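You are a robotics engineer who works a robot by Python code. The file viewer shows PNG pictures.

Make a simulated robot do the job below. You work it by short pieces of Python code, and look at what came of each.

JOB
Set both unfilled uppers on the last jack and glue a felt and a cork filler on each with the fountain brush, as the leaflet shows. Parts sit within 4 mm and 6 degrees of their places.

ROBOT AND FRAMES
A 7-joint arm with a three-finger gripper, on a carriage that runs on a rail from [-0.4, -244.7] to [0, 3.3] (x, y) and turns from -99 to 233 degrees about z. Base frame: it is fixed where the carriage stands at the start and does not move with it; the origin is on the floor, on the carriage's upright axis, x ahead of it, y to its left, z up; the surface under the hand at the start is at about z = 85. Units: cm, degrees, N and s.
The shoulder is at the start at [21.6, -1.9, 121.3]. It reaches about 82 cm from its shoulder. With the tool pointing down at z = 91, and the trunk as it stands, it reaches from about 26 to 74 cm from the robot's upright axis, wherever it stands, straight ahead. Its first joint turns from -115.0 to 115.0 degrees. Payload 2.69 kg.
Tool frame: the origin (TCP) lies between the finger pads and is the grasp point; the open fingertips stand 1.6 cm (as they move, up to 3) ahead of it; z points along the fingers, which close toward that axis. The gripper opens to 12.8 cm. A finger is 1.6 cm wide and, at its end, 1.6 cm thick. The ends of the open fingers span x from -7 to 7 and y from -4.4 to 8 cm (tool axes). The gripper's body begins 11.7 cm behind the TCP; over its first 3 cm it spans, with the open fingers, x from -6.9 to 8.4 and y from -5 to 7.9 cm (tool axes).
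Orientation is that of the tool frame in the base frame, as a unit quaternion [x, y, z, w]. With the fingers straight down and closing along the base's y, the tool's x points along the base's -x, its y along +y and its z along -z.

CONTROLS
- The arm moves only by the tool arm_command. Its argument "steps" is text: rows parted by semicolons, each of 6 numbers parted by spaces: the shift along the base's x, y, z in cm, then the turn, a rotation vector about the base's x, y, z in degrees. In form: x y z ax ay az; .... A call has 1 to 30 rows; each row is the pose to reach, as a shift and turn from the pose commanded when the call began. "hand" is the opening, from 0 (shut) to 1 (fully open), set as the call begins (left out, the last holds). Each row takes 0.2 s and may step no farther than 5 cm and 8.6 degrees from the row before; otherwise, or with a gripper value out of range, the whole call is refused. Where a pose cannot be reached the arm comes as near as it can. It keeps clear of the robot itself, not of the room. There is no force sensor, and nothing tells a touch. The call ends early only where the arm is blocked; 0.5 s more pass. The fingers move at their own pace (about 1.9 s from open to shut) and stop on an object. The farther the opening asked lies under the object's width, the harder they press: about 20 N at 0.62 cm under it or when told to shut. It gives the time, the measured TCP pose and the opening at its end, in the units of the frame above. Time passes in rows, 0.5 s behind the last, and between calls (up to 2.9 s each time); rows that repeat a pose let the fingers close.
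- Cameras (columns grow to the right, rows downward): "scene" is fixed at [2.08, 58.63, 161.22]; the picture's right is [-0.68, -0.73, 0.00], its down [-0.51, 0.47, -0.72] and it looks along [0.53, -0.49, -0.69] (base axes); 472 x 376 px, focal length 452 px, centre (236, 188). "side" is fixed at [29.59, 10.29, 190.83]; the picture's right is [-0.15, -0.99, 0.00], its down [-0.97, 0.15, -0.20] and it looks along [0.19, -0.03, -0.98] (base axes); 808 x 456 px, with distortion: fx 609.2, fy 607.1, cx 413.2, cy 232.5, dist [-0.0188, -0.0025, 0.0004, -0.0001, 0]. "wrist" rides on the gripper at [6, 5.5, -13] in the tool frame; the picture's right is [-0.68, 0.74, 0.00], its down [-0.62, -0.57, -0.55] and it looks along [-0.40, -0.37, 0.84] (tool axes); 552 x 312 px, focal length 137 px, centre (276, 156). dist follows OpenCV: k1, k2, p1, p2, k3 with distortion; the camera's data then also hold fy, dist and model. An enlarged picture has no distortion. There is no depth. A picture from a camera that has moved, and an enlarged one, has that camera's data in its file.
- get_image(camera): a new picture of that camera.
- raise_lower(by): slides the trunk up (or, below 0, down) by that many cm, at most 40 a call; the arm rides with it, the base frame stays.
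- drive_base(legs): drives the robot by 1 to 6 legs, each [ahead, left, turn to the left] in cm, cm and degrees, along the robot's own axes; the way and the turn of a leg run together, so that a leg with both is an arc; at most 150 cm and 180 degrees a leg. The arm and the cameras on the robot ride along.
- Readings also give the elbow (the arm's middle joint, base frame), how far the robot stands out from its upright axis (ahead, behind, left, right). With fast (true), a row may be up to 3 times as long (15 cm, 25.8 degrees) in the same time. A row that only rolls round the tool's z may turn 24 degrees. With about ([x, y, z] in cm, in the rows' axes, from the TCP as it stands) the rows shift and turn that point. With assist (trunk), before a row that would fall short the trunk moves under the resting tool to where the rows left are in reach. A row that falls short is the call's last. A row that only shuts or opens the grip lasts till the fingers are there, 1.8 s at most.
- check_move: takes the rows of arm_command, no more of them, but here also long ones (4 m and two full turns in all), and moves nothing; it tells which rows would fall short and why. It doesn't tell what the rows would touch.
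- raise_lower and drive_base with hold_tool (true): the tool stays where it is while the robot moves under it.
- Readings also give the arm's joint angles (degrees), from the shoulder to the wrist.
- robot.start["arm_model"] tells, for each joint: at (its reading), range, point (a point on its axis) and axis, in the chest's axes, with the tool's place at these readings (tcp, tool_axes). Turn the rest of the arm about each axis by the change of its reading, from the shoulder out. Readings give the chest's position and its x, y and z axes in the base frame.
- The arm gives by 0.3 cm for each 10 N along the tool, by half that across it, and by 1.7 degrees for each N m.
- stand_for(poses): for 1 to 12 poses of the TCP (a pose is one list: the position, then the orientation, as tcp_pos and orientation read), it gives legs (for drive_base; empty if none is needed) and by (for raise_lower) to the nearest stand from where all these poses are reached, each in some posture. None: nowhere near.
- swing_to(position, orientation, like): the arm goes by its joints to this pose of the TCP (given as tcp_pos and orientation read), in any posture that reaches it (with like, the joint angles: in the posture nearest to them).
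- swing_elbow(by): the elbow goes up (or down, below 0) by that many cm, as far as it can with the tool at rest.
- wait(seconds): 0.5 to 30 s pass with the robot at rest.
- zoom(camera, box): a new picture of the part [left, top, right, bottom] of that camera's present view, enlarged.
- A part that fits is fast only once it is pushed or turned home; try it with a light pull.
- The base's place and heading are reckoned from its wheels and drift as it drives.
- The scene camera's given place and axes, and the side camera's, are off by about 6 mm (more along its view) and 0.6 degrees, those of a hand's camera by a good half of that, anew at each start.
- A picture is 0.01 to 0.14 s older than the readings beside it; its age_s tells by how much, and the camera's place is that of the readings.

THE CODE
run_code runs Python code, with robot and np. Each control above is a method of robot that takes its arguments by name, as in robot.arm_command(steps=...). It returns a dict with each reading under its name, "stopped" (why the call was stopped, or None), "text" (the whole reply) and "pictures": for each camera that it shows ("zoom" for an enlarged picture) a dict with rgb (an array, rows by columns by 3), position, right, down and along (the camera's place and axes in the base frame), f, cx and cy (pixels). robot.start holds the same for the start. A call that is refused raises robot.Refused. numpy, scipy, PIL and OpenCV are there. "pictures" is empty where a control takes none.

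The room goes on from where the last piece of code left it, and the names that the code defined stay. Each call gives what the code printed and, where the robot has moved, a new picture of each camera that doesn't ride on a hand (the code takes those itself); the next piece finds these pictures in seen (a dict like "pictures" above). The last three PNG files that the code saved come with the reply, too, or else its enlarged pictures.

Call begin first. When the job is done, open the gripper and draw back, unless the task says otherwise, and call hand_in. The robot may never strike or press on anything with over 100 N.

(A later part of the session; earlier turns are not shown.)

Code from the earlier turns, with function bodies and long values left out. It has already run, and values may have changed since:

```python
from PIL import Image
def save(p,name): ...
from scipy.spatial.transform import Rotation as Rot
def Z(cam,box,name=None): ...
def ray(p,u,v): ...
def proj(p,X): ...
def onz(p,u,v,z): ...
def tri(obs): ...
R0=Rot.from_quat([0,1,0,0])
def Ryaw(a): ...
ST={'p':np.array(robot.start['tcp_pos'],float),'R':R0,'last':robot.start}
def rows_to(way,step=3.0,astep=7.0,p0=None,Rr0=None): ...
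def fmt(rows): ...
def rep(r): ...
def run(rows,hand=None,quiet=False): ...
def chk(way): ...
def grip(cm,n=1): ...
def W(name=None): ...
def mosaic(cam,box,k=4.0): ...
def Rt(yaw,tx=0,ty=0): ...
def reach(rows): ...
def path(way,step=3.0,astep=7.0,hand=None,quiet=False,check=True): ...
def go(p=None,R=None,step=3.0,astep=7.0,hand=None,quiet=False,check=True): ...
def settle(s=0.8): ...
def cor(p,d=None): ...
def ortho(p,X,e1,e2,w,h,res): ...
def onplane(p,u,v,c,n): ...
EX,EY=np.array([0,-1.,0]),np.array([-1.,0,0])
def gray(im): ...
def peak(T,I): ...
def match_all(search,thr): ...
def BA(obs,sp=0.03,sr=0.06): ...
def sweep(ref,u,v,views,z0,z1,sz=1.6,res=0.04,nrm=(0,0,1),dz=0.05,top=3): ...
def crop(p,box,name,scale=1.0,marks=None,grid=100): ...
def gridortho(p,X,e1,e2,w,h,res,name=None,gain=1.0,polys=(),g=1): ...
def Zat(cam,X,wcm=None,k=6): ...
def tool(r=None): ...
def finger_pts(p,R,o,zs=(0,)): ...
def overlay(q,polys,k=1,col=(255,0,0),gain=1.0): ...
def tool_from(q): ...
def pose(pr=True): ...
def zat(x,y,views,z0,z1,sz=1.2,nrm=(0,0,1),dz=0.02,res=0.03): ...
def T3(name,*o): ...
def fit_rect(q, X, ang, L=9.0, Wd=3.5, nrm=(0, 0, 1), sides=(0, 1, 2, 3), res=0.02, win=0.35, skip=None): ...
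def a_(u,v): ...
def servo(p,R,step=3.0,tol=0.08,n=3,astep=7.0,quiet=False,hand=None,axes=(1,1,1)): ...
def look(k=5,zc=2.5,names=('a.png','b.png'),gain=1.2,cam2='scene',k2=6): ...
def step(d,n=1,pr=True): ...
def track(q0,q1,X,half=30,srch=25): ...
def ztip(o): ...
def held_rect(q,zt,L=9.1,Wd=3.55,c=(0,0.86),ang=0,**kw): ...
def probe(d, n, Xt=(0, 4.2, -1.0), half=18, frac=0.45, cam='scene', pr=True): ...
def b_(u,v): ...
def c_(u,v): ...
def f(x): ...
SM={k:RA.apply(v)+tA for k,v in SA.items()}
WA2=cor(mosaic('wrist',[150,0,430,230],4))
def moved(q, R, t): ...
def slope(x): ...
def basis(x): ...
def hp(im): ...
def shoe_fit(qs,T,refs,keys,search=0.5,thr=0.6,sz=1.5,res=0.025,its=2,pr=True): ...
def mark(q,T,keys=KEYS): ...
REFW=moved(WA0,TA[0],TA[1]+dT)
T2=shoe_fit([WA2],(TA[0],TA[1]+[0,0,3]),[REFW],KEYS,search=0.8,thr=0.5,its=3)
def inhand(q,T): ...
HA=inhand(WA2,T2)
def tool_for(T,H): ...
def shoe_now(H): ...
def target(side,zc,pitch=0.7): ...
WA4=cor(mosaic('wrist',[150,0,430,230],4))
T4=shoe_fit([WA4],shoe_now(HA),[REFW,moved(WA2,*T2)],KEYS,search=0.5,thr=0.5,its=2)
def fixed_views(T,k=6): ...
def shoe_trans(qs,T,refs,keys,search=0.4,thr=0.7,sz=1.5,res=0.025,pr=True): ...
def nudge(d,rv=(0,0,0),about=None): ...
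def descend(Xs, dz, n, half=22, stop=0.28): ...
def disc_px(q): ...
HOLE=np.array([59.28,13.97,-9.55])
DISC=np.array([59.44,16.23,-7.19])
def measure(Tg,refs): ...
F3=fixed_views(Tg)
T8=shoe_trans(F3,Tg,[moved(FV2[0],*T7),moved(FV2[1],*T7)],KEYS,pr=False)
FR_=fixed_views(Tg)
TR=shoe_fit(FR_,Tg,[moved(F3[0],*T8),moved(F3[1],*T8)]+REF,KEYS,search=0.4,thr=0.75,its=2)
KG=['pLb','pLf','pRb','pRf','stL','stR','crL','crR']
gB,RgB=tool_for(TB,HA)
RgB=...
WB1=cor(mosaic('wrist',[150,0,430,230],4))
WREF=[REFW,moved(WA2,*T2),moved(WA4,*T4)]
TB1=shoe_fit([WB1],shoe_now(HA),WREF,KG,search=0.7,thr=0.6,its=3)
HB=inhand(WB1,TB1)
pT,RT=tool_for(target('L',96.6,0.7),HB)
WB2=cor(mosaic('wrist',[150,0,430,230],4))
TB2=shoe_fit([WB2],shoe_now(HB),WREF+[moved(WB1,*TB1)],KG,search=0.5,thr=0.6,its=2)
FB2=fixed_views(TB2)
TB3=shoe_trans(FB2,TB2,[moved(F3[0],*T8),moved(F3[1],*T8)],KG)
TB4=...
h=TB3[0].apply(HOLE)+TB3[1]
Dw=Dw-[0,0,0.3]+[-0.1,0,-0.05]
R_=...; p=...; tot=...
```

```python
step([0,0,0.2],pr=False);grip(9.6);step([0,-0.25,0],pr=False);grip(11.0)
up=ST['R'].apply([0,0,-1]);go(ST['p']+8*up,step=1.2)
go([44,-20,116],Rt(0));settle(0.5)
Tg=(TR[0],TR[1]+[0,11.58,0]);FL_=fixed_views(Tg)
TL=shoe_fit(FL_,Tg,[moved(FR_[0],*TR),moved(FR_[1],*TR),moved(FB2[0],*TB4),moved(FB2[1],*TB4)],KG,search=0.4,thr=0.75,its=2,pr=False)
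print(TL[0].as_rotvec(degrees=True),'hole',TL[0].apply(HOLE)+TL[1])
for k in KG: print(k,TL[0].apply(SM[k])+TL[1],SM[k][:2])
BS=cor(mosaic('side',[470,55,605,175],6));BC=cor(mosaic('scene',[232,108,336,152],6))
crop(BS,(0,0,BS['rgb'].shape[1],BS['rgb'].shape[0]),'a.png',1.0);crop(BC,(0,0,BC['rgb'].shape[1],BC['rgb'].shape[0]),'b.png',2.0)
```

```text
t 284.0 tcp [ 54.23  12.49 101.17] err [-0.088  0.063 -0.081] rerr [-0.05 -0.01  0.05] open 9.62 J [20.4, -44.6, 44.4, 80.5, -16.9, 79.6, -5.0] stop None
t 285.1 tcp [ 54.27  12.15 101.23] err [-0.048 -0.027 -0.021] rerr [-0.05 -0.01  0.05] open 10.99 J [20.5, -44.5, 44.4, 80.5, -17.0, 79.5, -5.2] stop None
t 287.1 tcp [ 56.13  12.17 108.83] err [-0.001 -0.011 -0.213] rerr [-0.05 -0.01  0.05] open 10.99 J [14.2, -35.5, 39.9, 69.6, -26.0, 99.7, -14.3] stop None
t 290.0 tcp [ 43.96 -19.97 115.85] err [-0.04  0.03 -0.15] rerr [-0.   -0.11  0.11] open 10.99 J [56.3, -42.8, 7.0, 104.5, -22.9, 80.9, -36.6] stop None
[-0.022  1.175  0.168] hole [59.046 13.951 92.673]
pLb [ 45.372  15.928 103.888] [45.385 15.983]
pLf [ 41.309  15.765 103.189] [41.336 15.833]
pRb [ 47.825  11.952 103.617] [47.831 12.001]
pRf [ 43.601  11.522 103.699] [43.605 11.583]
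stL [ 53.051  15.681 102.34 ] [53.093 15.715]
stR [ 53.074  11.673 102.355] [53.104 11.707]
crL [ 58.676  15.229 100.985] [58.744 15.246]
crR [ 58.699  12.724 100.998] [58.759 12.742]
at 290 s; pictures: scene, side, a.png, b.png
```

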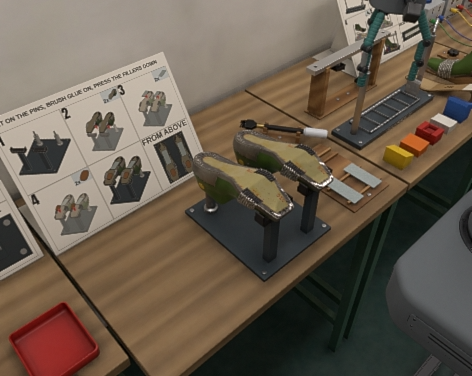

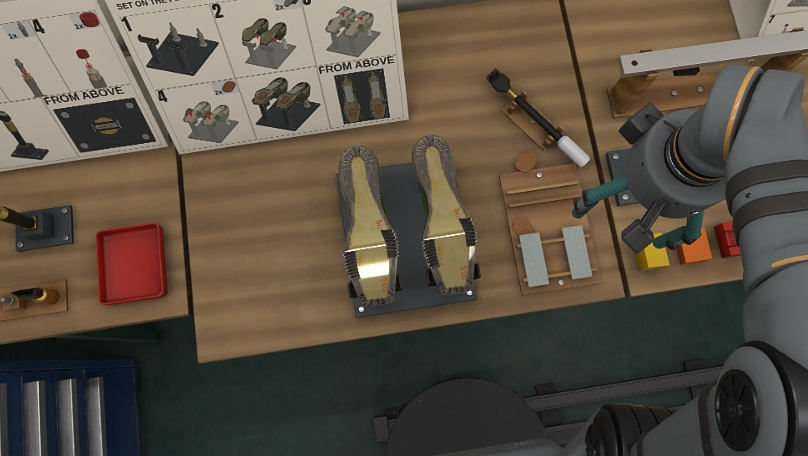

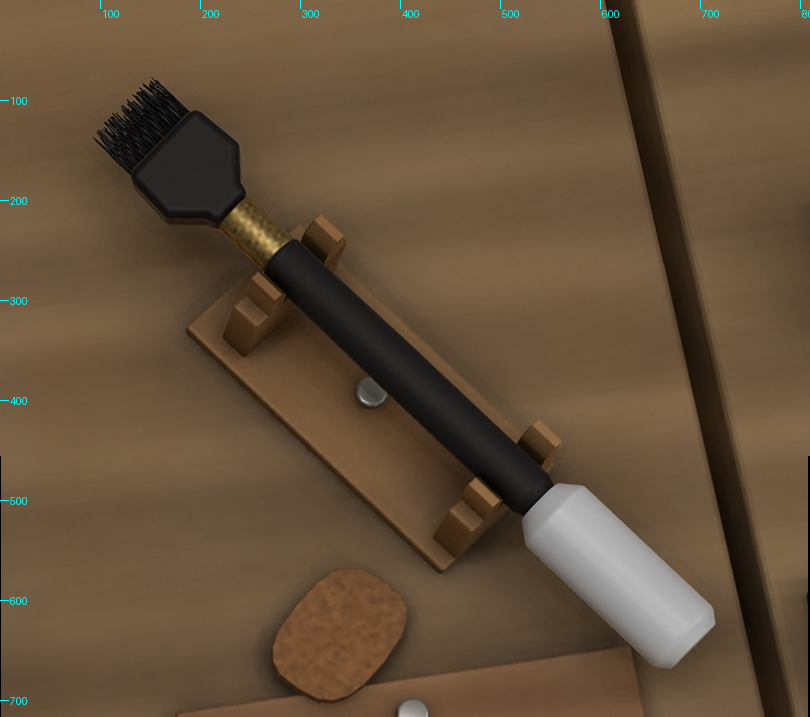

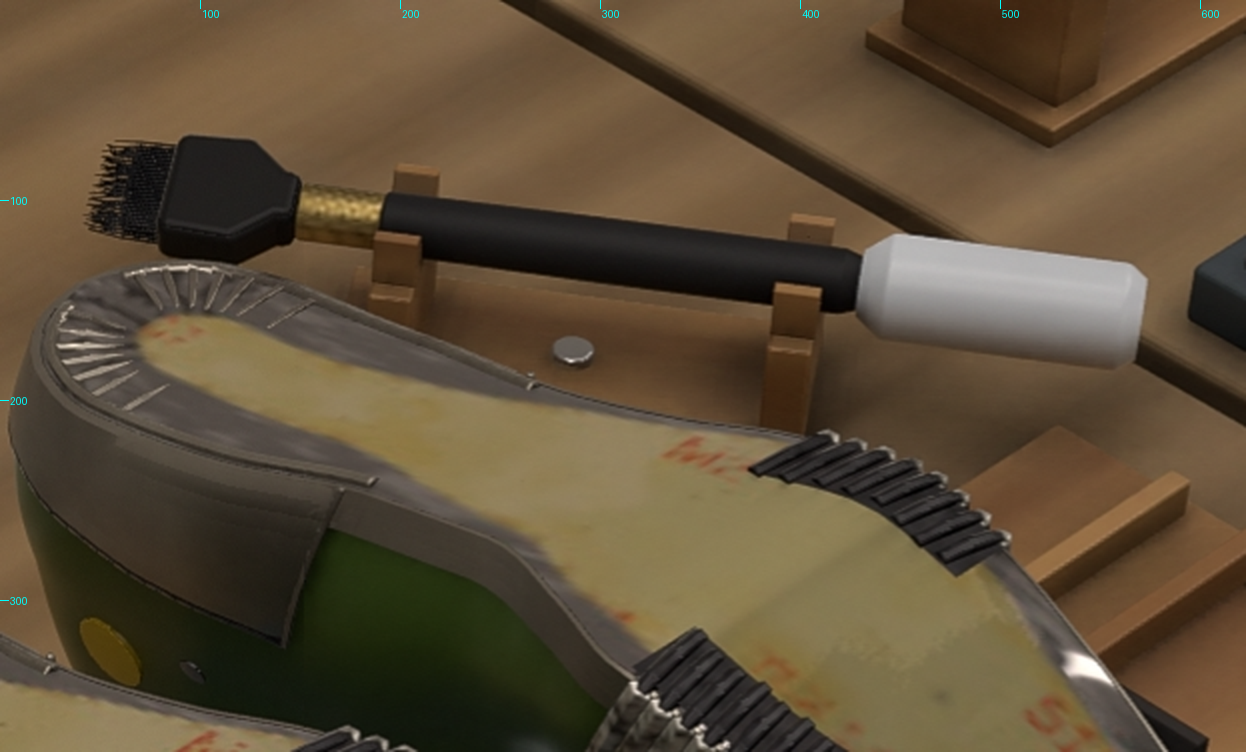

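```python
BP={}
for k,a,b in [('tip',(122,108),(95,188)),('headfront',(163,142),(170,196)),('neck',(231,212),(297,213)),('h0',(281,257),(382,220)),('h1',(540,498),(862,281)),('end',(695,644),(1143,317)),('pFL',(266,284),(398,236)),('pFR',(331,228),(417,168)),('pRL',(487,491),(798,286)),('pRR',(547,434),(813,217)),('screw',(372,391),(573,349))]:
    X,e=tri([(BS,*a),(BC,b[0]/2,b[1]/2)]);BP[k]=X;print(k,X,e)
bd=BP['neck']-BP['end'];bd/=np.linalg.norm(bd);print(bd,np.degrees(np.arctan2(bd[1],bd[0])))
bn=np.cross([0,0,1],bd);bn/=np.linalg.norm(bn);bc=(BP['h0']+BP['h1'])/2
for k,X in BP.items(): print(k,np.array([(X-bc)@bd,(X-bc)@bn,X[2]]))
gridortho(BS,bc,bd*[1,1,0],-bn,28,8,0.025,'a.png',1.8,g=100)
```

```text
tip [ 76.787 -11.331  88.651] [0.0, 0.0]
headfront [ 75.478 -12.391  88.62 ] [0.04, 0.04]
neck [ 72.908 -13.968  88.727] [0.01, 0.01]
h0 [ 71.271 -15.134  88.812] [0.06, 0.06]
h1 [ 62.505 -21.352  88.802] [0.04, 0.04]
end [ 57.395 -24.934  88.799] [0.01, 0.01]
pFL [ 70.225 -14.456  89.285] [0.03, 0.03]
pFR [ 71.759 -16.692  89.247] [0.04, 0.04]
pRL [ 62.862 -19.661  89.291] [0.03, 0.03]
pRR [ 64.298 -21.743  89.385] [0.03, 0.03]
screw [ 67.716 -17.852  85.791] [0.0, 0.0]
[ 0.817  0.577 -0.004] 35.2569491946127
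tip [12.074 -0.07  88.651]
headfront [10.392 -0.18  88.62 ]
neck [ 7.384  0.016 88.727]
h0 [ 5.374  0.009 88.812]
h1 [-5.374 -0.009 88.802]
end [-11.614   0.016  88.799]
pFL [ 4.909  1.166 89.285]
pFR [ 4.871 -1.545 89.247]
pRL [-4.108  1.166 89.291]
pRR [-4.138 -1.364 89.385]
screw [ 0.913 -0.159 85.791]
at 290 s; pictures: a.png
```

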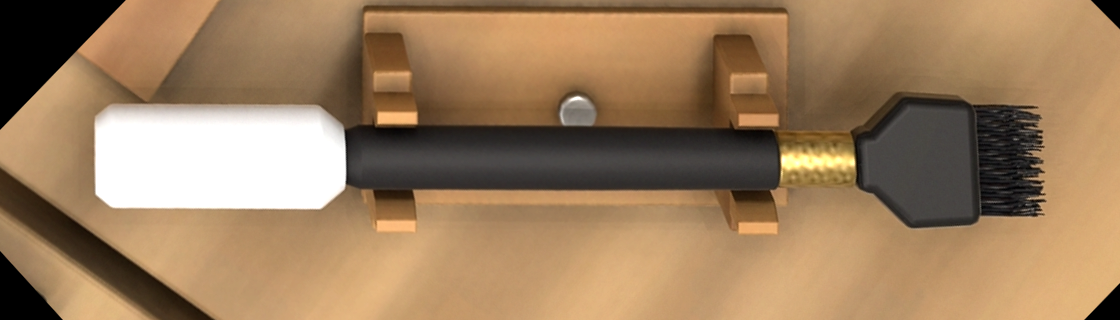

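```python
RS=cor(mosaic('side',[495,140,630,300],6))
FE1=fit_rect(RS,[42.3,-13.1,86.68],0,9.1,3.55);FE2=fit_rect(RS,[42.6,-20.6,86.68],0,9.1,3.55);print(FE1,FE2)
bh=35.3;bd=np.array([np.cos(np.radians(bh)),np.sin(np.radians(bh)),0]);bn=np.cross([0,0,1],bd);bc[2]=88.8
Rb=Rot.from_rotvec(-25*bn,degrees=True)*Rt(bh);print(Rb.apply([0,0,1]))
gb=bc+0.45*bd-Rb.apply([0,0.525,1.35]);ub=Rb.apply([0,0,-1]);print(gb)
print(reach(rows_to([([56,-16,108],Rt(20)),(gb+10*ub,Rb),(gb,Rb)])))
grip(3.7)
go([56,-16,108],Rt(20));go(gb+10*ub-0.14*bn,Rb,astep=5);go(gb+3*ub-0.14*bn,Rb,step=1.5);settle(0.5);p,R_=pose()
qw,qc=look(k=3,k2=5)
gridortho(qw,bc,bd,-bn,20,8,0.025,'b.png',1.8,g=100,polys=[Q-np.outer((Q[:,2]-88.8)/ub[2],ub) for Q in finger_pts(p,R_,3.7)])
```

```text
(array([ 42.318, -13.043,  86.68 ]), np.float64(-0.22), np.float64(9.1), np.float64(3.56), 88, 0.005) (array([ 42.446, -20.643,  86.68 ]), np.float64(-0.41), np.float64(9.1), np.float64(3.56), 88, 0.005)
[ 0.345  0.244 -0.906]
[ 67.093 -18.741  90.024]
every row is in reach
t 291.8 tcp [ 43.93 -20.02 115.86] err [-0.07 -0.02 -0.14] rerr [-0.11 -0.    0.  ] open 3.69 J [56.2, -42.8, 7.0, 104.4, -23.1, 81.0, -36.5] stop None
t 293.3 tcp [ 55.86 -15.96 108.02] err [-0.14  0.04  0.02] rerr [ 0.09  0.13 -0.08] open 3.69 J [46.1, -39.4, 30.0, 89.1, -19.9, 72.0, -46.7] stop None
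t 294.9 tcp [ 63.62 -21.19  99.14] err [-0.105  0.107  0.053] rerr [0.07 0.3  0.03] open 3.69 J [64.2, -45.5, 48.4, 83.2, 21.8, 44.5, -90.2] stop None
t 296.4 tcp [ 66.1  -19.68  92.68] err [-0.039 -0.092 -0.062] rerr [ 0.15  0.21 -0.2 ] open 3.69 J [61.6, -45.2, 58.7, 78.1, 27.7, 38.3, -91.4] stop None
pose [ 66.111 -19.768  92.819] d_cmd [-0.028 -0.181  0.077] [ 0.06  0.12 -0.36]
at 297 s; pictures: scene, side, a.png, b.png
```

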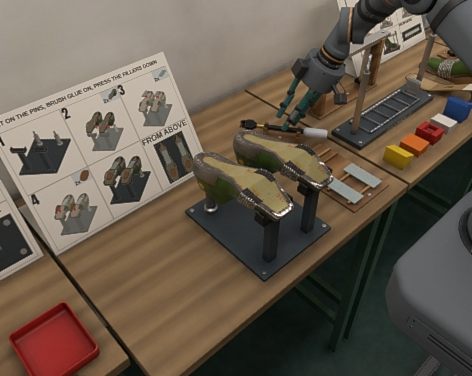

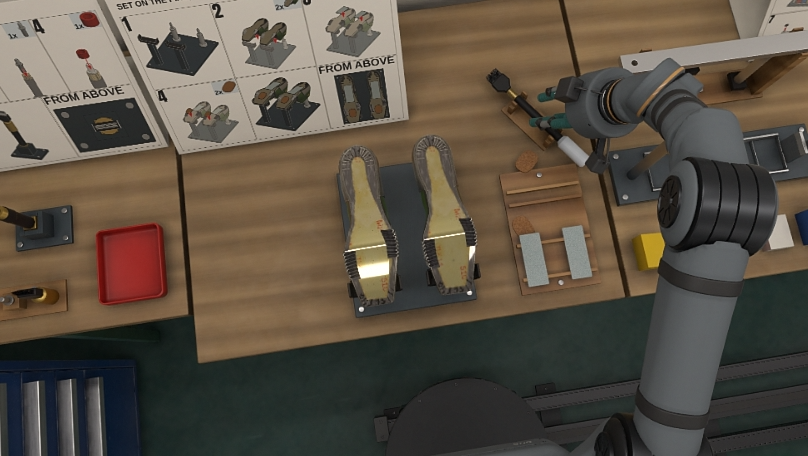

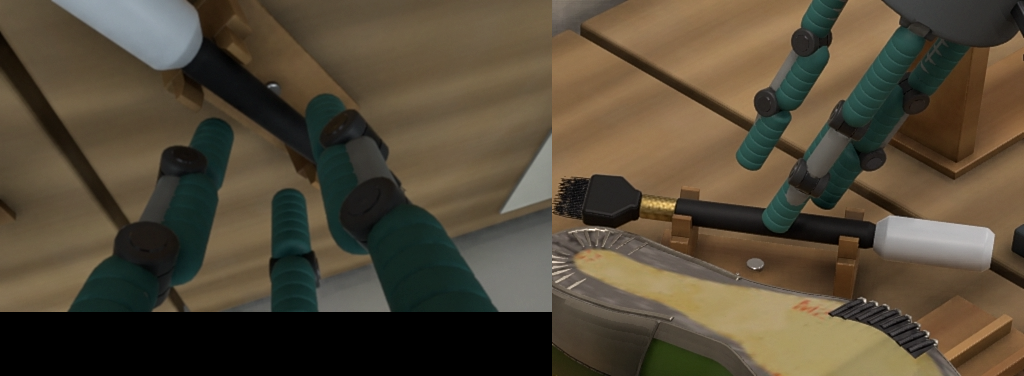

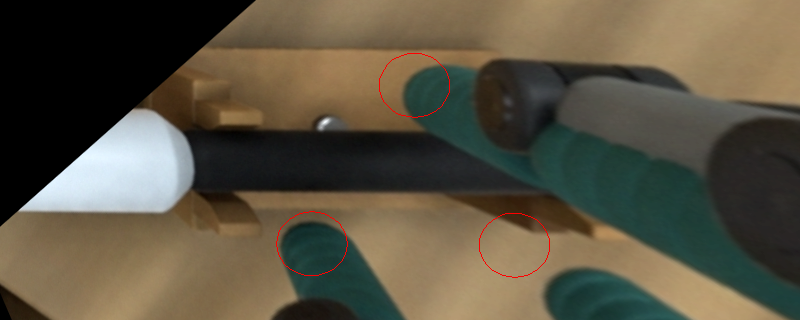

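```python
ST['p']=ST['p']-0.1*bn
go(gb-0.1*bn,Rb,step=0.6);settle(0.3);pose()
grip(1.7);settle(0.5);print(ST['last']['opening']);pgb,Rgb=pose()
WK0=cor(mosaic('wrist',[184,40,368,240],4))
go(gb+[0,0,3],Rb,step=0.6);settle(0.5);pose()
WK1=cor(mosaic('wrist',[184,40,368,240],4))
Image.fromarray(np.hstack([overlay(WK0,[],gain=1.5),overlay(WK1,[],gain=1.5)])).resize((1104,600)).save('a.png')
save(Zat('scene',bc+[0,0,3],k=4),'b.png')
```

```text
t 298.5 tcp [ 67.07 -18.77  90.05] err [-0.081  0.052  0.026] rerr [ 0.04  0.18 -0.22] open 3.69 J [60.2, -44.9, 63.4, 75.3, 30.0, 36.0, -91.8] stop None
Traceback (most recent call last):
  File "code65", line 3, in <module>
    go(gb-0.1*bn,Rb,step=0.6);settle(0.3);pose()
                              ~~~~~~^^^^^
  File "code12", line 15, in settle
    ST['last']=robot.wait(seconds=s); return ST['last']
               ~~~~~~~~~~^^^^^^^^^^^
Refused: 0.3 is not a number from 0.5 to 30
at 298 s; pictures: scene, side
```

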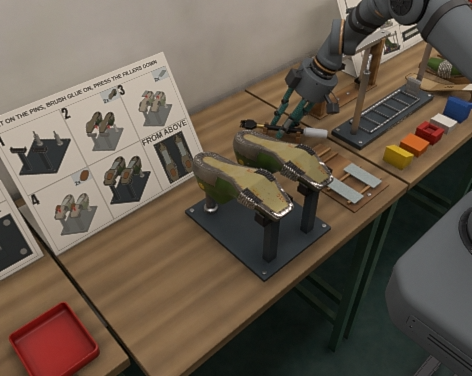

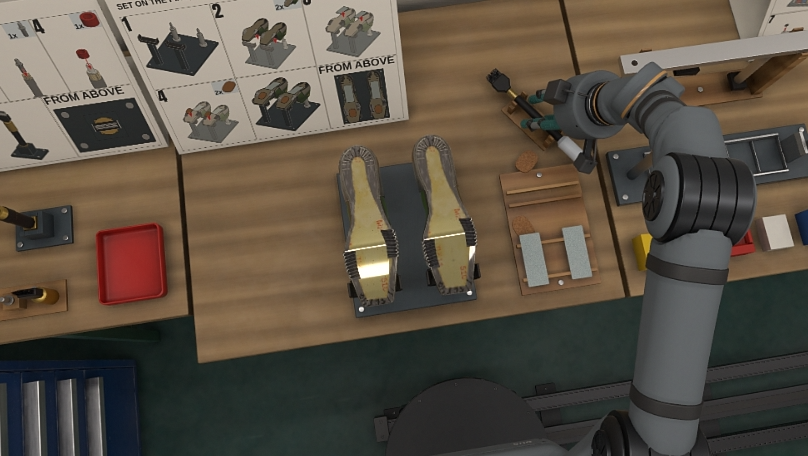

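```python
go(gb,Rb);grip(1.7);settle(0.5);print(ST['last']['opening']);pgb,Rgb=pose()
WK0=cor(mosaic('wrist',[184,40,368,240],4))
go(gb+[0,0,3],Rb,step=0.6);settle(0.5);pose()
WK1=cor(mosaic('wrist',[184,40,368,240],4))
Image.fromarray(np.hstack([overlay(WK0,[],gain=1.5),overlay(WK1,[],gain=1.5)])).resize((1104,600)).save('a.png')
save(Zat('scene',bc+[0,0,3],k=4),'b.png')
```

```text
t 298.8 tcp [ 66.91 -18.69  89.96] err [-0.183  0.051 -0.064] rerr [ 0.12  0.2  -0.09] open 3.69 J [60.4, -45.2, 63.2, 75.6, 30.2, 35.8, -91.8] stop None
t 300.1 tcp [ 66.89 -18.72  89.98] err [-0.203  0.021 -0.044] rerr [ 0.   -0.07 -0.26] open 2.41 J [60.8, -45.7, 63.1, 75.8, 30.7, 35.3, -92.0] stop None
2.41
pose [ 67.317 -18.626  90.085] d_cmd [0.224 0.114 0.061] [ 0.06 -0.09 -0.4 ]
t 302.1 tcp [ 67.02 -18.49  93.03] err [-0.073  0.251  0.006] rerr [ 0.07  0.07 -0.23] open 2.41 J [59.7, -44.5, 58.8, 77.3, 27.0, 38.2, -89.7] stop None
pose [ 67.268 -18.587  93.099] d_cmd [0.175 0.154 0.075] [ 0.   -0.02 -0.12]
at 303 s; pictures: scene, side, a.png, b.png
```

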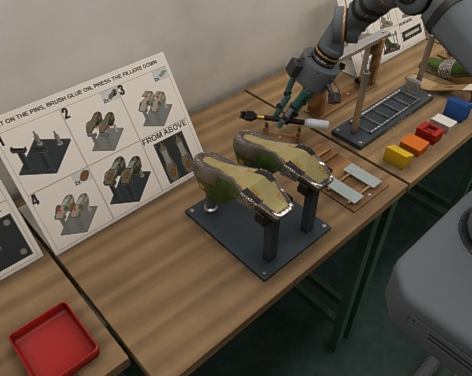

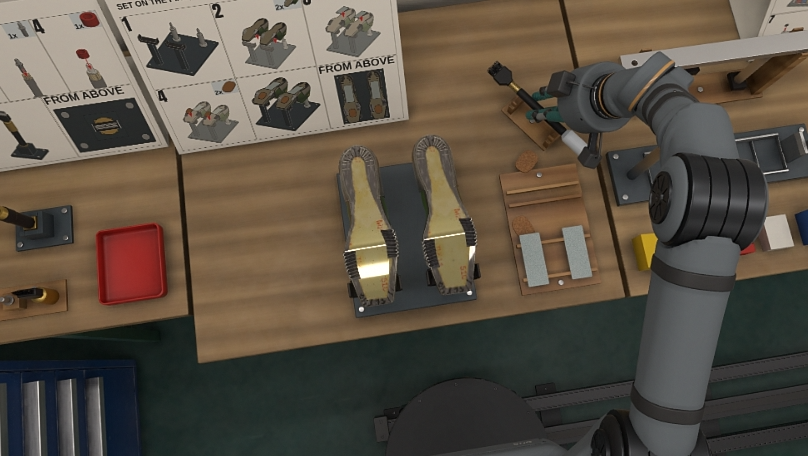

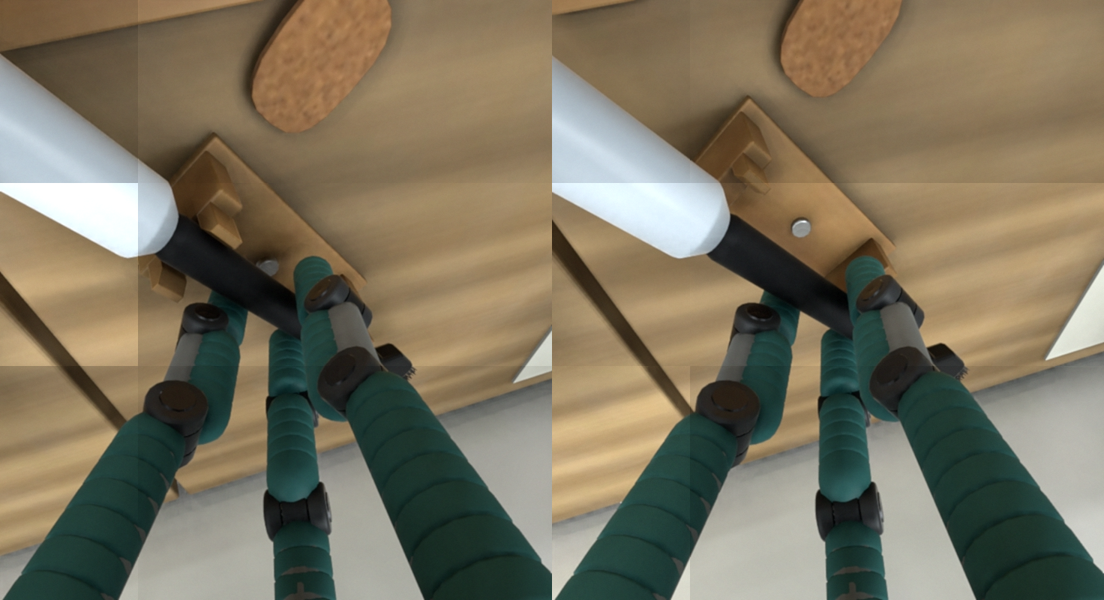

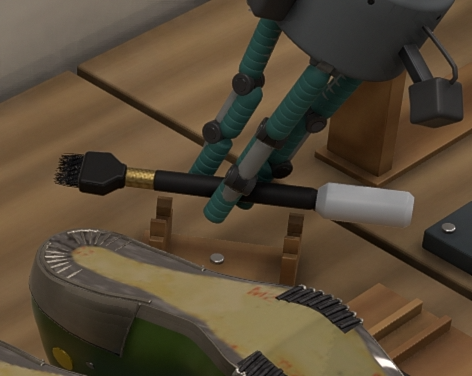

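```python
TIP=Rb.inv().apply(bc+12.05*bd-gb);BD=Rb.inv().apply(bd);print(TIP,BD)
def Rbr(yaw,beta): return Rot.from_euler('z',yaw,degrees=True)*Rot.from_euler('y',beta-25,degrees=True)*R0
def at_tip(X,R): return (np.array(X,float)-R.apply(TIP),R)
go(gb+[-2,0,10],Rb,step=1.5);go([56,-12,114],Rbr(35,15))
for yaw,beta in [(-180,77),(-180,65),(180,77),(180,65),(0,70),(0,60),(-150,77),(-90,85)]:
    way=[([54,-6,118],Rbr(yaw/2+10,25)),([52,0,119],Rbr(yaw*0.9,25))]+[at_tip(X,Rbr(yaw,beta)) for X in ([53,2.4,108],[57,2.4,101.5],[49,2.4,103.3],[49,14,106],[49,14,103.3],[57,14,101.5])]
    print(yaw,beta,reach(rows_to(way))[:230])
```

```text
[-10.513   0.525   6.252] [-0.906 -0.     0.423]
t 304.0 tcp [ 64.97 -18.49 100.07] err [-0.123  0.251  0.046] rerr [ 0.07  0.07 -0.23] open 2.41 J [60.9, -45.1, 46.9, 83.9, 21.3, 43.7, -86.4] stop None
t 305.7 tcp [ 55.77 -11.94 114.09] err [-0.23  0.06  0.09] rerr [-0.2  -0.17 -0.08] open 2.41 J [49.2, -44.7, 19.0, 92.5, -12.7, 71.5, -62.3] stop None
-180 77 would fall short: row 11, 12, 13 (row 11: joint 7 at its end (1 is at the shoulder); short by 0.1 cm and 56.0 degrees; another posture of the arm reaches the last pose; with assist the robot looks for a place from which the rows a
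-180 65 would fall short: row 11, 12, 13, 14 (row 11: joint 7 at its end (1 is at the shoulder); short by 0.2 cm and 56.0 degrees; another posture of the arm reaches the last pose; with assist the robot looks for a place from which the ro
180 77 every row is in reach
180 65 every row is in reach
0 70 would fall short: row 10, 11, 12, 13, 17, 19, 20 (row 10: joint 6 at its end (1 is at the shoulder); short by 0.7 cm and 13.0 degrees; no clear posture reaches the last pose from here; it does with the tool turned by [21.0, 0.0, -
0 60 every row is in reach
-150 77 would fall short: row 14, 15, 16, 17 (row 14: joint 7 at its end (1 is at the shoulder); short by 0.1 cm and 17.0 degrees; another posture of the arm reaches the last pose; with assist the robot looks for a place from which the ro
-90 85 every row is in reach
at 306 s; pictures: scene, side
```

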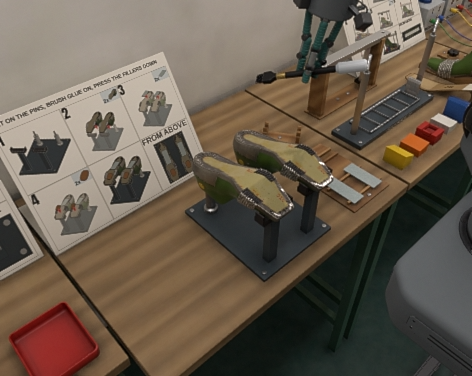

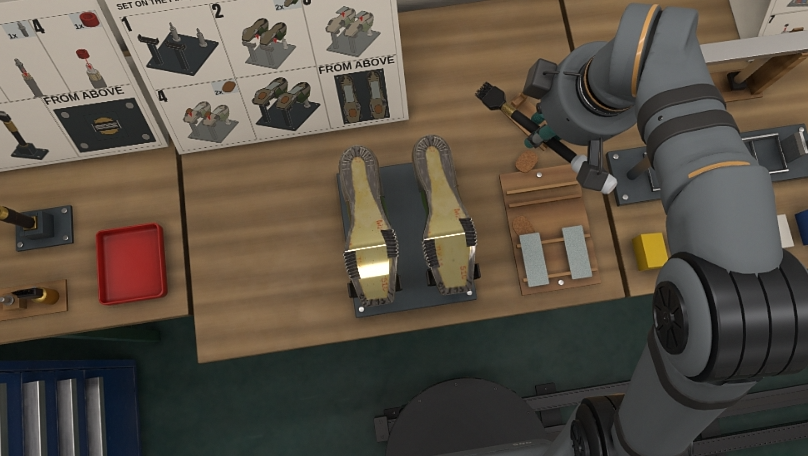

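```python
RF=Rbr(180,76.7)
path([([54,-6,118],Rbr(100,25)),([52,0,119],Rbr(162,25)),at_tip([53,2.4,108],RF)],step=2.5,astep=6)
print(ST['last']['text'])
go(*at_tip([53,2.36,104.5],RF),step=1.5);settle(0.8);p,R_=pose();Xt=p+R_.apply(TIP);print(Xt)
qc=Zat('scene',Xt+[0,0,1]);qs=Zat('side',Xt)
def cross(X,r=0.3): return [[X-[r,0,0],X+[r,0,0]],[X-[0,1.4,0],X+[0,1.4,0]],[X,X+[0,0,r]]]
Image.fromarray(overlay(qc,cross(Xt),2,gain=1.6)).save('a.png');Image.fromarray(overlay(qs,cross(Xt),1,gain=1.6)).save('b.png')
```

```text
t 313.1 tcp [ 54.47   3.03 120.06] err [-0.139  0.105 -0.066] rerr [-0.26  0.    0.  ] open 2.41 J [72.9, -112.5, 8.7, 118.8, -85.4, 36.1, -88.3] stop None
time_s: 313.1
tcp_pos: [54.47, 3.03, 120.06]
orientation: [0.9, 0.001, 0.436, 0.002]
opening: 2.41
joint angles: [72.9, -112.5, 8.7, 118.8, -85.4, 36.1, -88.3]
elbow: [16.47, -9.73, 149.06]
joints allow a turn about the tool's z of: [270.0, -90.0]
trunk travel left (down, up): [-82.7, 16.3]
robot x, y, heading: [0.21, -0.13, -0.0]
stands out: [58.5, 21.9, 24.3, 265.8]
chest position: [-0.05, 0.08, 121.04]
chest axes: [[1.0, 0.0, 0.0], [0.0, 1.0, 0.0], [0.0, 0.0, 1.0]]
t 314.2 tcp [ 54.5    2.91 116.62] err [-0.109  0.025 -0.006] rerr [-0.21  0.   -0.1 ] open 2.41 J [77.0, -115.7, 14.3, 120.9, -98.3, 34.2, -73.0] stop None
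pose [ 54.54    2.977 116.53 ] d_cmd [-0.069  0.092 -0.096] [-0.18  0.07 -0.13]
[ 52.916   2.418 104.408]
at 315 s; pictures: scene, side, a.png, b.png
```

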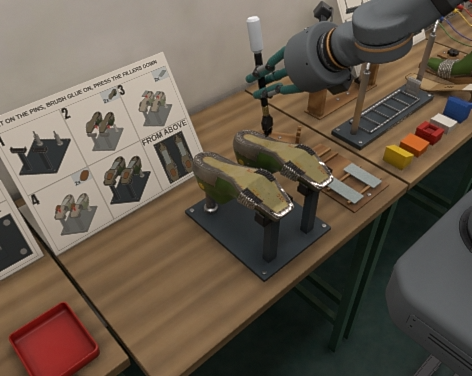

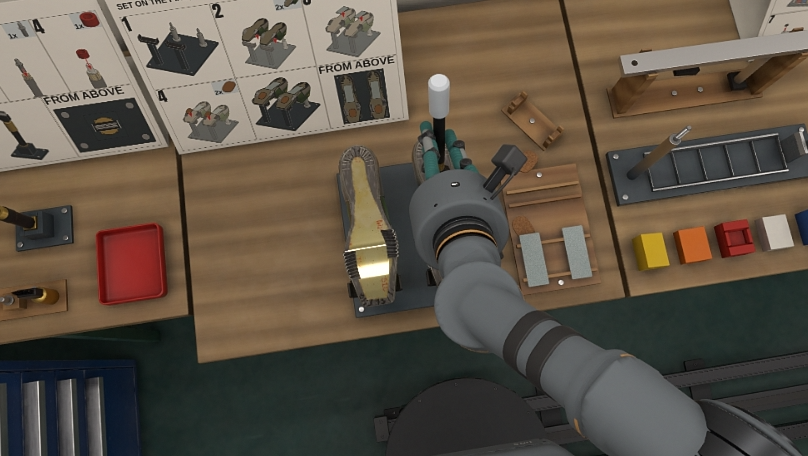

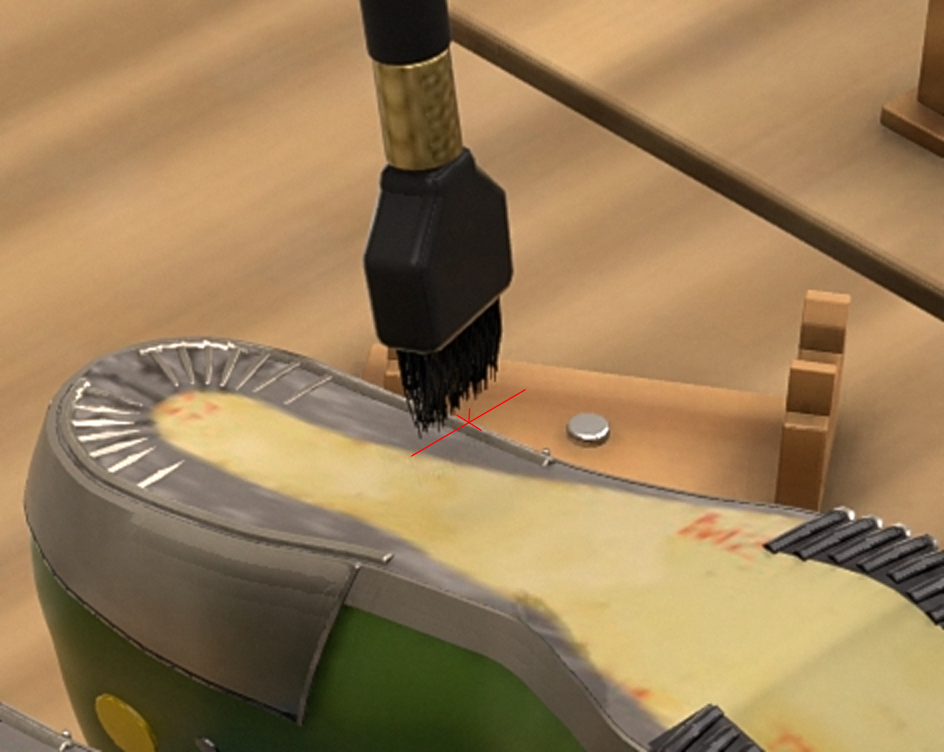

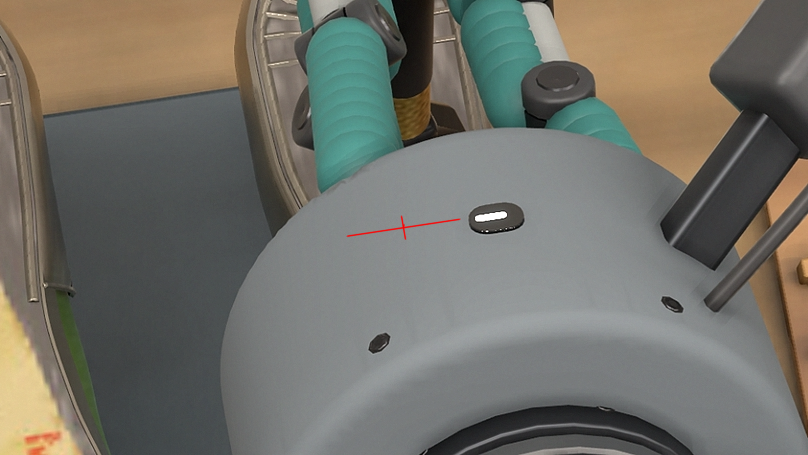

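```python
Xb=p+R_.apply(TIP-17*BD)
qc2=Zat('scene',Xb,k=4.5);qs2=Zat('side',Xb,k=5)
def axis_marks(p,R): return [[p+R.apply(TIP-s_*BD)+d for d in ([0,-0.3,0],[0,0.3,0])] for s_ in (0,1.7,4.67,6.68,17.42,23.66)]+[[p+R.apply(TIP-s_*BD) for s_ in (0,23.66)]]
Image.fromarray(overlay(qc2,axis_marks(p,R_),2,gain=1.0)).save('a.png');Image.fromarray(overlay(qs2,axis_marks(p,R_),1,gain=1.0)).save('b.png')
```

```text
at 315 s; pictures: a.png, b.png
```

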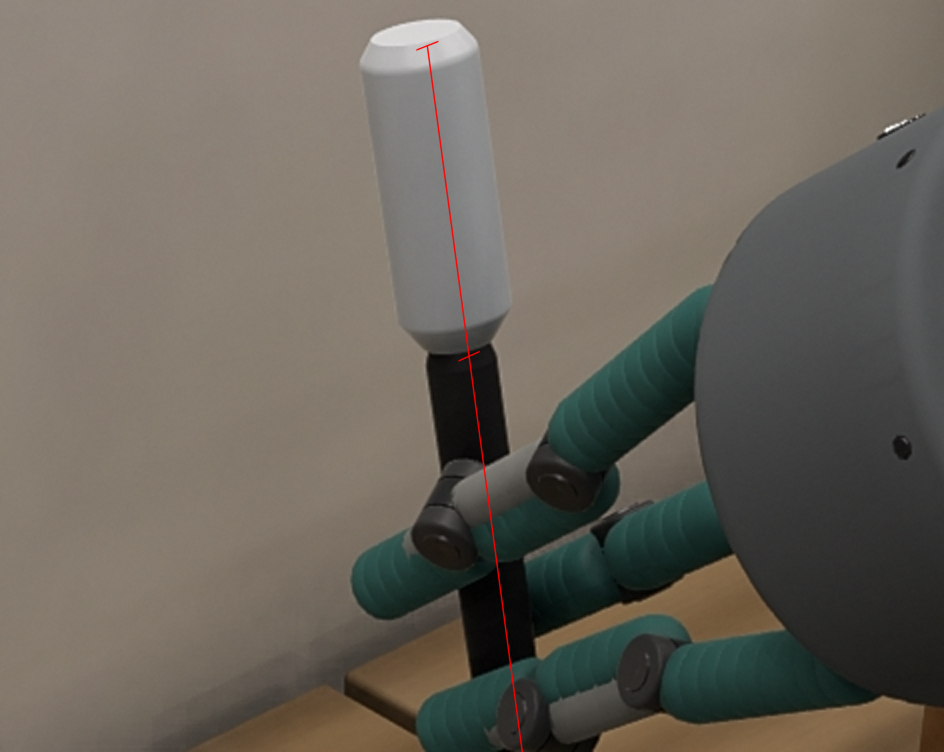

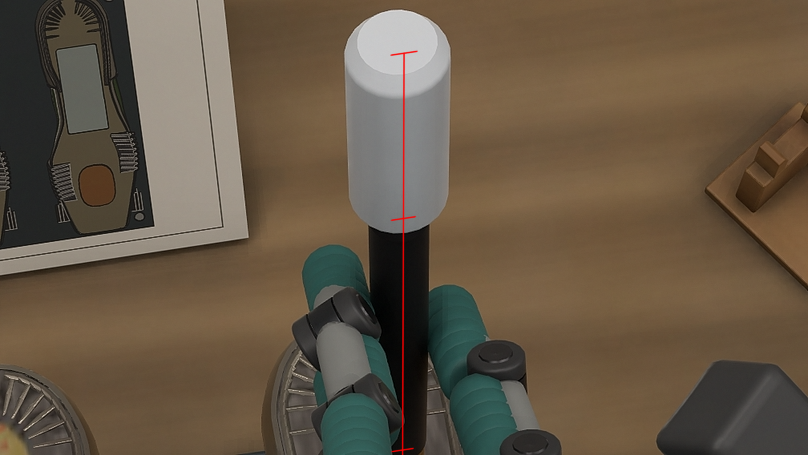

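```python
Eb,e=tri([(qc2,208,16.5),(qs2,397,42)]);print(Eb,e,p+R_.apply(TIP-23.66*BD))
o,d=ray(qc,455/2,400/2);Xt2=min((o+d*t for t in np.arange(90,100,0.01)),key=lambda X:np.linalg.norm(X-(Xt+Eb-p-R_.apply(TIP-23.66*BD))));print(Xt2,np.linalg.norm(Xt2-Eb))
TIP0=TIP.copy();TIP=R_.inv().apply(Xt2-p);print(TIP)
def zf(x): return 102.35-0.237*(x-52.9)
nF=np.array([0.231,0,0.973]);YR,YL=2.33,13.86
def tipgo(X,R,step=1.0,quiet=True): return go(*at_tip(X,R),step=step,quiet=quiet)
X0=np.array([52.9,YR,zf(52.9)])
tipgo(X0+0.8*nF,RF);ims=[]
for h in [0.8,0.4,0.15,-0.1]:
    tipgo(X0+h*nF,RF);settle(0.5);p,R_=pose();print(h,(p+R_.apply(TIP)-X0)@nF)
    q=Zat('scene',X0+[0,0,1]);ims.append(overlay(q,[],1,gain=1.4)[60:330,100:400])
Image.fromarray(np.hstack(ims)).save('a.png')
```

```text
[ 58.567   2.618 127.667] [0.0, 0.0] [ 58.386   2.477 127.427]
[ 53.189   2.505 104.785] 23.506557800673644
[-10.048   0.438   6.233]
pose [ 54.393   2.86  115.026] d_cmd [-0.028  0.092  0.15 ] [-0.13  0.14 -0.1 ]
0.8 0.9367981647590604
pose [ 54.314   2.823 114.369] d_cmd [-0.014  0.055 -0.119] [-0.15  0.01 -0.03]
0.4 0.2821738842708686
pose [ 54.311   2.896 114.354] d_cmd [0.04  0.128 0.11 ] [-0.11 -0.09 -0.18]
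0.15 0.2693103363065367
pose [ 54.16    2.841 114.38 ] d_cmd [-0.053  0.073  0.379] [-0.06 -0.37 -0.05]
-0.1 0.26666246293772766
at 320 s; pictures: scene, side, a.png
```

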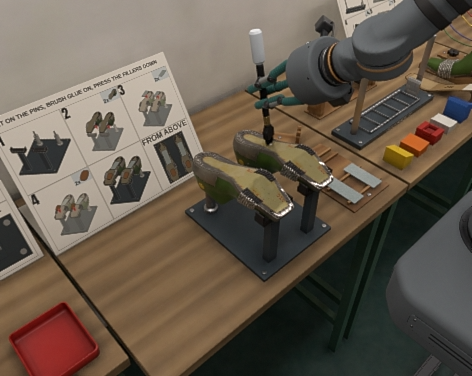

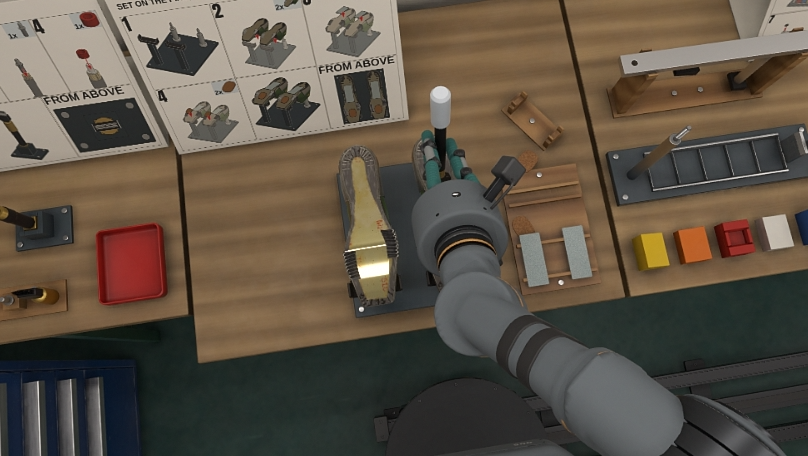

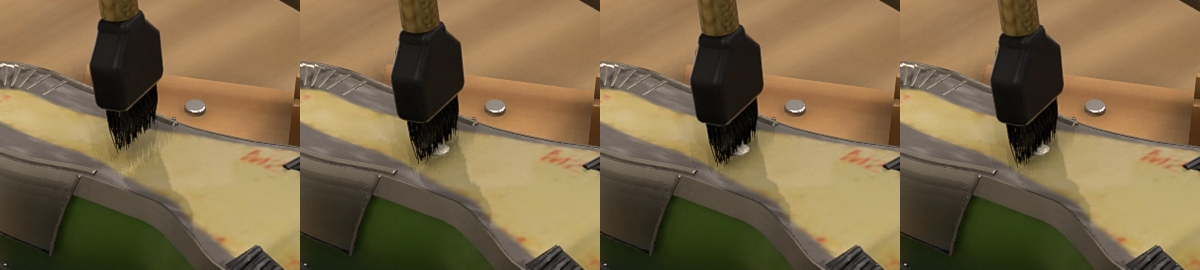

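```python
tipgo(X0+3*nF+[2,0,0],RF);settle(0.5)
q=Zat('scene',X0);Image.fromarray(overlay(q,[],2,gain=1.2)).save('a.png')
eF=np.array([0.973,0,-0.231])
def rect(c,e1,L,Wd): return [c+e1*a*L/2+np.array([0,b*Wd/2,0]) for a,b in [(1,1),(1,-1),(-1,-1),(-1,1),(1,1)]]
gridortho(q,X0,EX,-eF,7,12,0.02,'b.png',1.2,polys=[rect(X0,eF,9.1,3.55)],g=100);print(ST['last']['time_s'])
```

```text
321.5
at 322 s; pictures: scene, side, a.png, b.png
```

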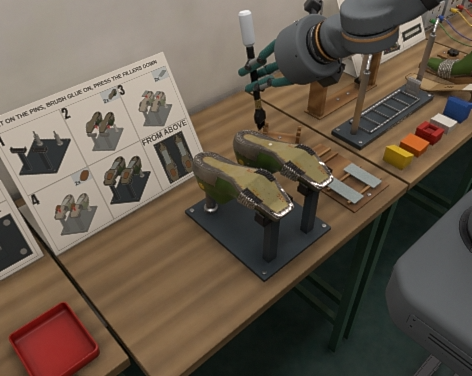

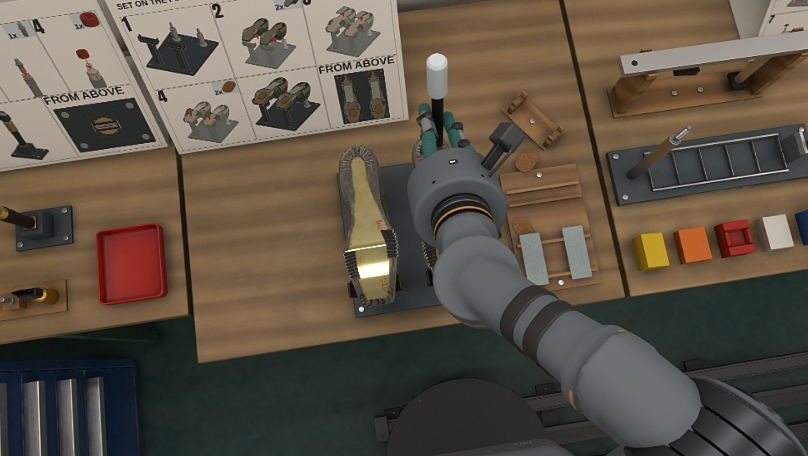

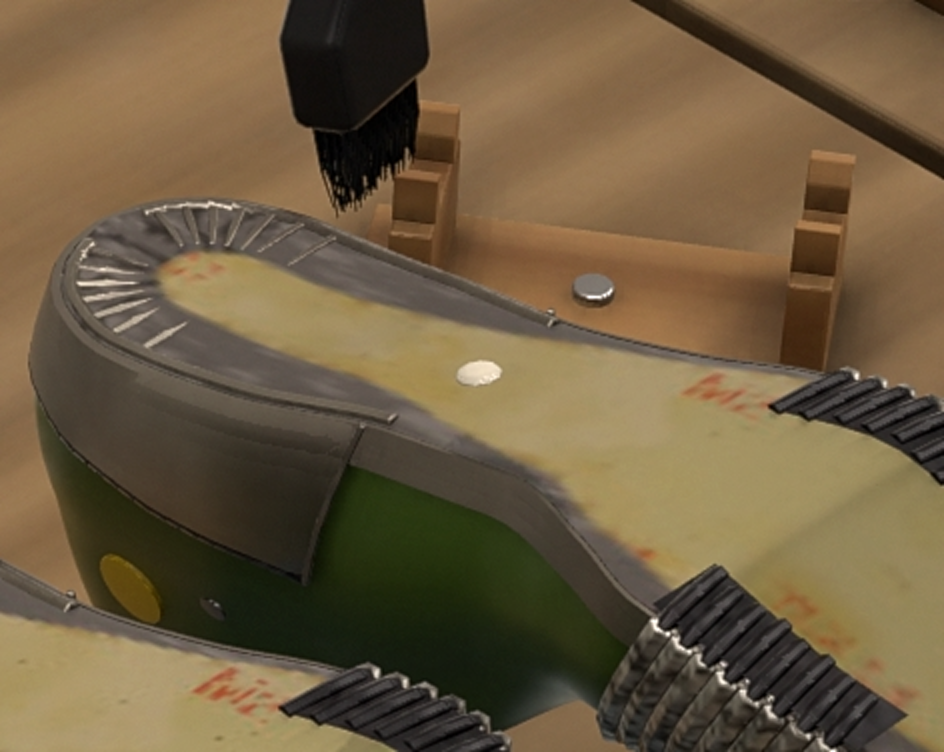

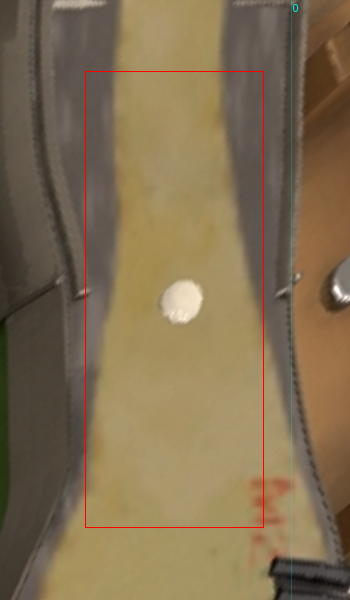

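```python
def FP(a,b,h,Y): return np.array([52.9,Y,zf(52.9)])+a*eF+np.array([0,b+0.12,0])+h*nF
def stroke(pts,R,step=0.35):
    rows=rows_to([at_tip(X,R) for X in pts],step,7);return run(rows,quiet=True)
tipgo(FP(3.8,0,1.0,YR),RF)
stroke([FP(3.8,0,0.33,YR),FP(-3.8,0,0.33,YR),FP(-3.8,0,1.0,YR)],RF)
tipgo(FP(4,0,4,YR),RF,step=2)
q=Zat('scene',X0)
gridortho(q,X0,EX,-eF,7,12,0.02,'b.png',1.2,polys=[rect(X0,eF,9.1,3.55)],g=100);print(ST['last']['time_s'])
```

```text
329.9
at 330 s; pictures: scene, side, b.png
```

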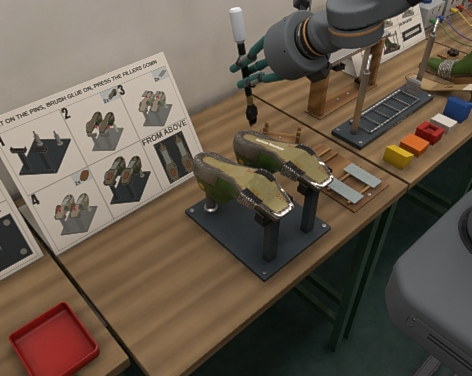

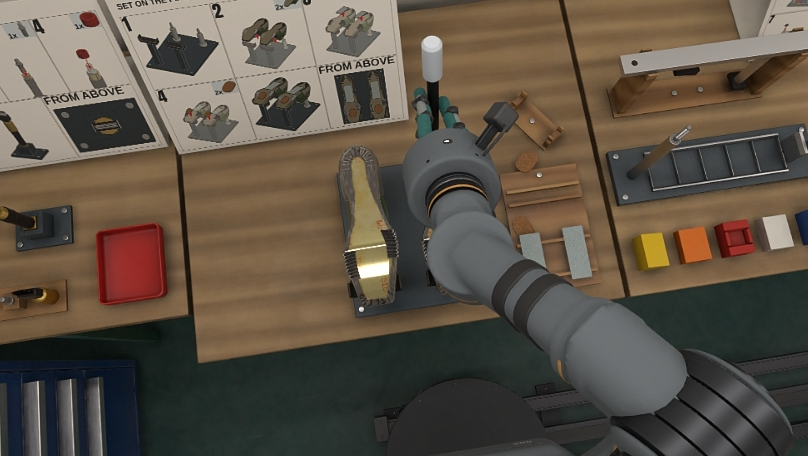

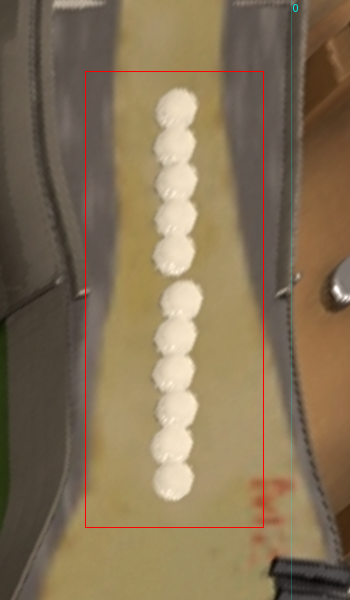

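```python
tipgo(FP(3.8,0,3,YL),RF,step=2.5);tipgo(FP(3.8,0,1.0,YL),RF);settle(0.5);p,R_=pose();print((p+R_.apply(TIP)-FP(3.8,0,0,YL))@nF)
stroke([FP(3.8,0,0.33,YL),FP(-3.8,0,0.33,YL),FP(-3.8,0,1.0,YL)],RF)
tipgo(FP(4,-3,4,YL),RF,step=2)
XL=np.array([52.9,YL,zf(52.9)]);q=Zat('scene',XL)
gridortho(q,XL,EX,-eF,7,12,0.02,'b.png',1.2,polys=[rect(XL,eF,9.1,3.55)],g=100);print(ST['last']['time_s'])
for beta in (102,92,85):
    way=[at_tip(X,Rbr(180,beta)) for X in ([46,14,108],[44.2,14,104],[41,14,103.3],[41,2.4,106],[41,2.4,103.3],[44.2,2.4,104])]
    print(beta,reach(rows_to(way))[:250])
```

```text
pose [ 58.15   14.493 114.128] d_cmd [-0.015  0.075 -0.065] [-0.26  0.18 -0.07]
0.9310160478973389
339.9
102 would fall short: row 10, 11, 12, 13, 14, 15, 16, 17 (row 10: joint 2, 4 at its end (1 is at the shoulder); short by 0.9 cm and 0.0 degrees; the last pose is in reach with the trunk moved by -50.0 cm; with assist the robot looks for a place from whic
92 would fall short: row 11, 12, 13, 14, 15, 16, 17 (row 11: joint 2, 4 at its end (1 is at the shoulder); short by 1.6 cm and 0.0 degrees; the last pose is in reach with the trunk moved by -40.0 cm; with assist the robot looks for a place from which th
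85 would fall short: row 11, 12, 13, 14, 15, 16 (row 11: joint 2, 4 at its end (1 is at the shoulder); short by 1.0 cm and 0.0 degrees; the last pose is in reach with the trunk moved by -5.0 cm; with assist the robot looks for a place from which the row
at 340 s; pictures: scene, side, b.png
```

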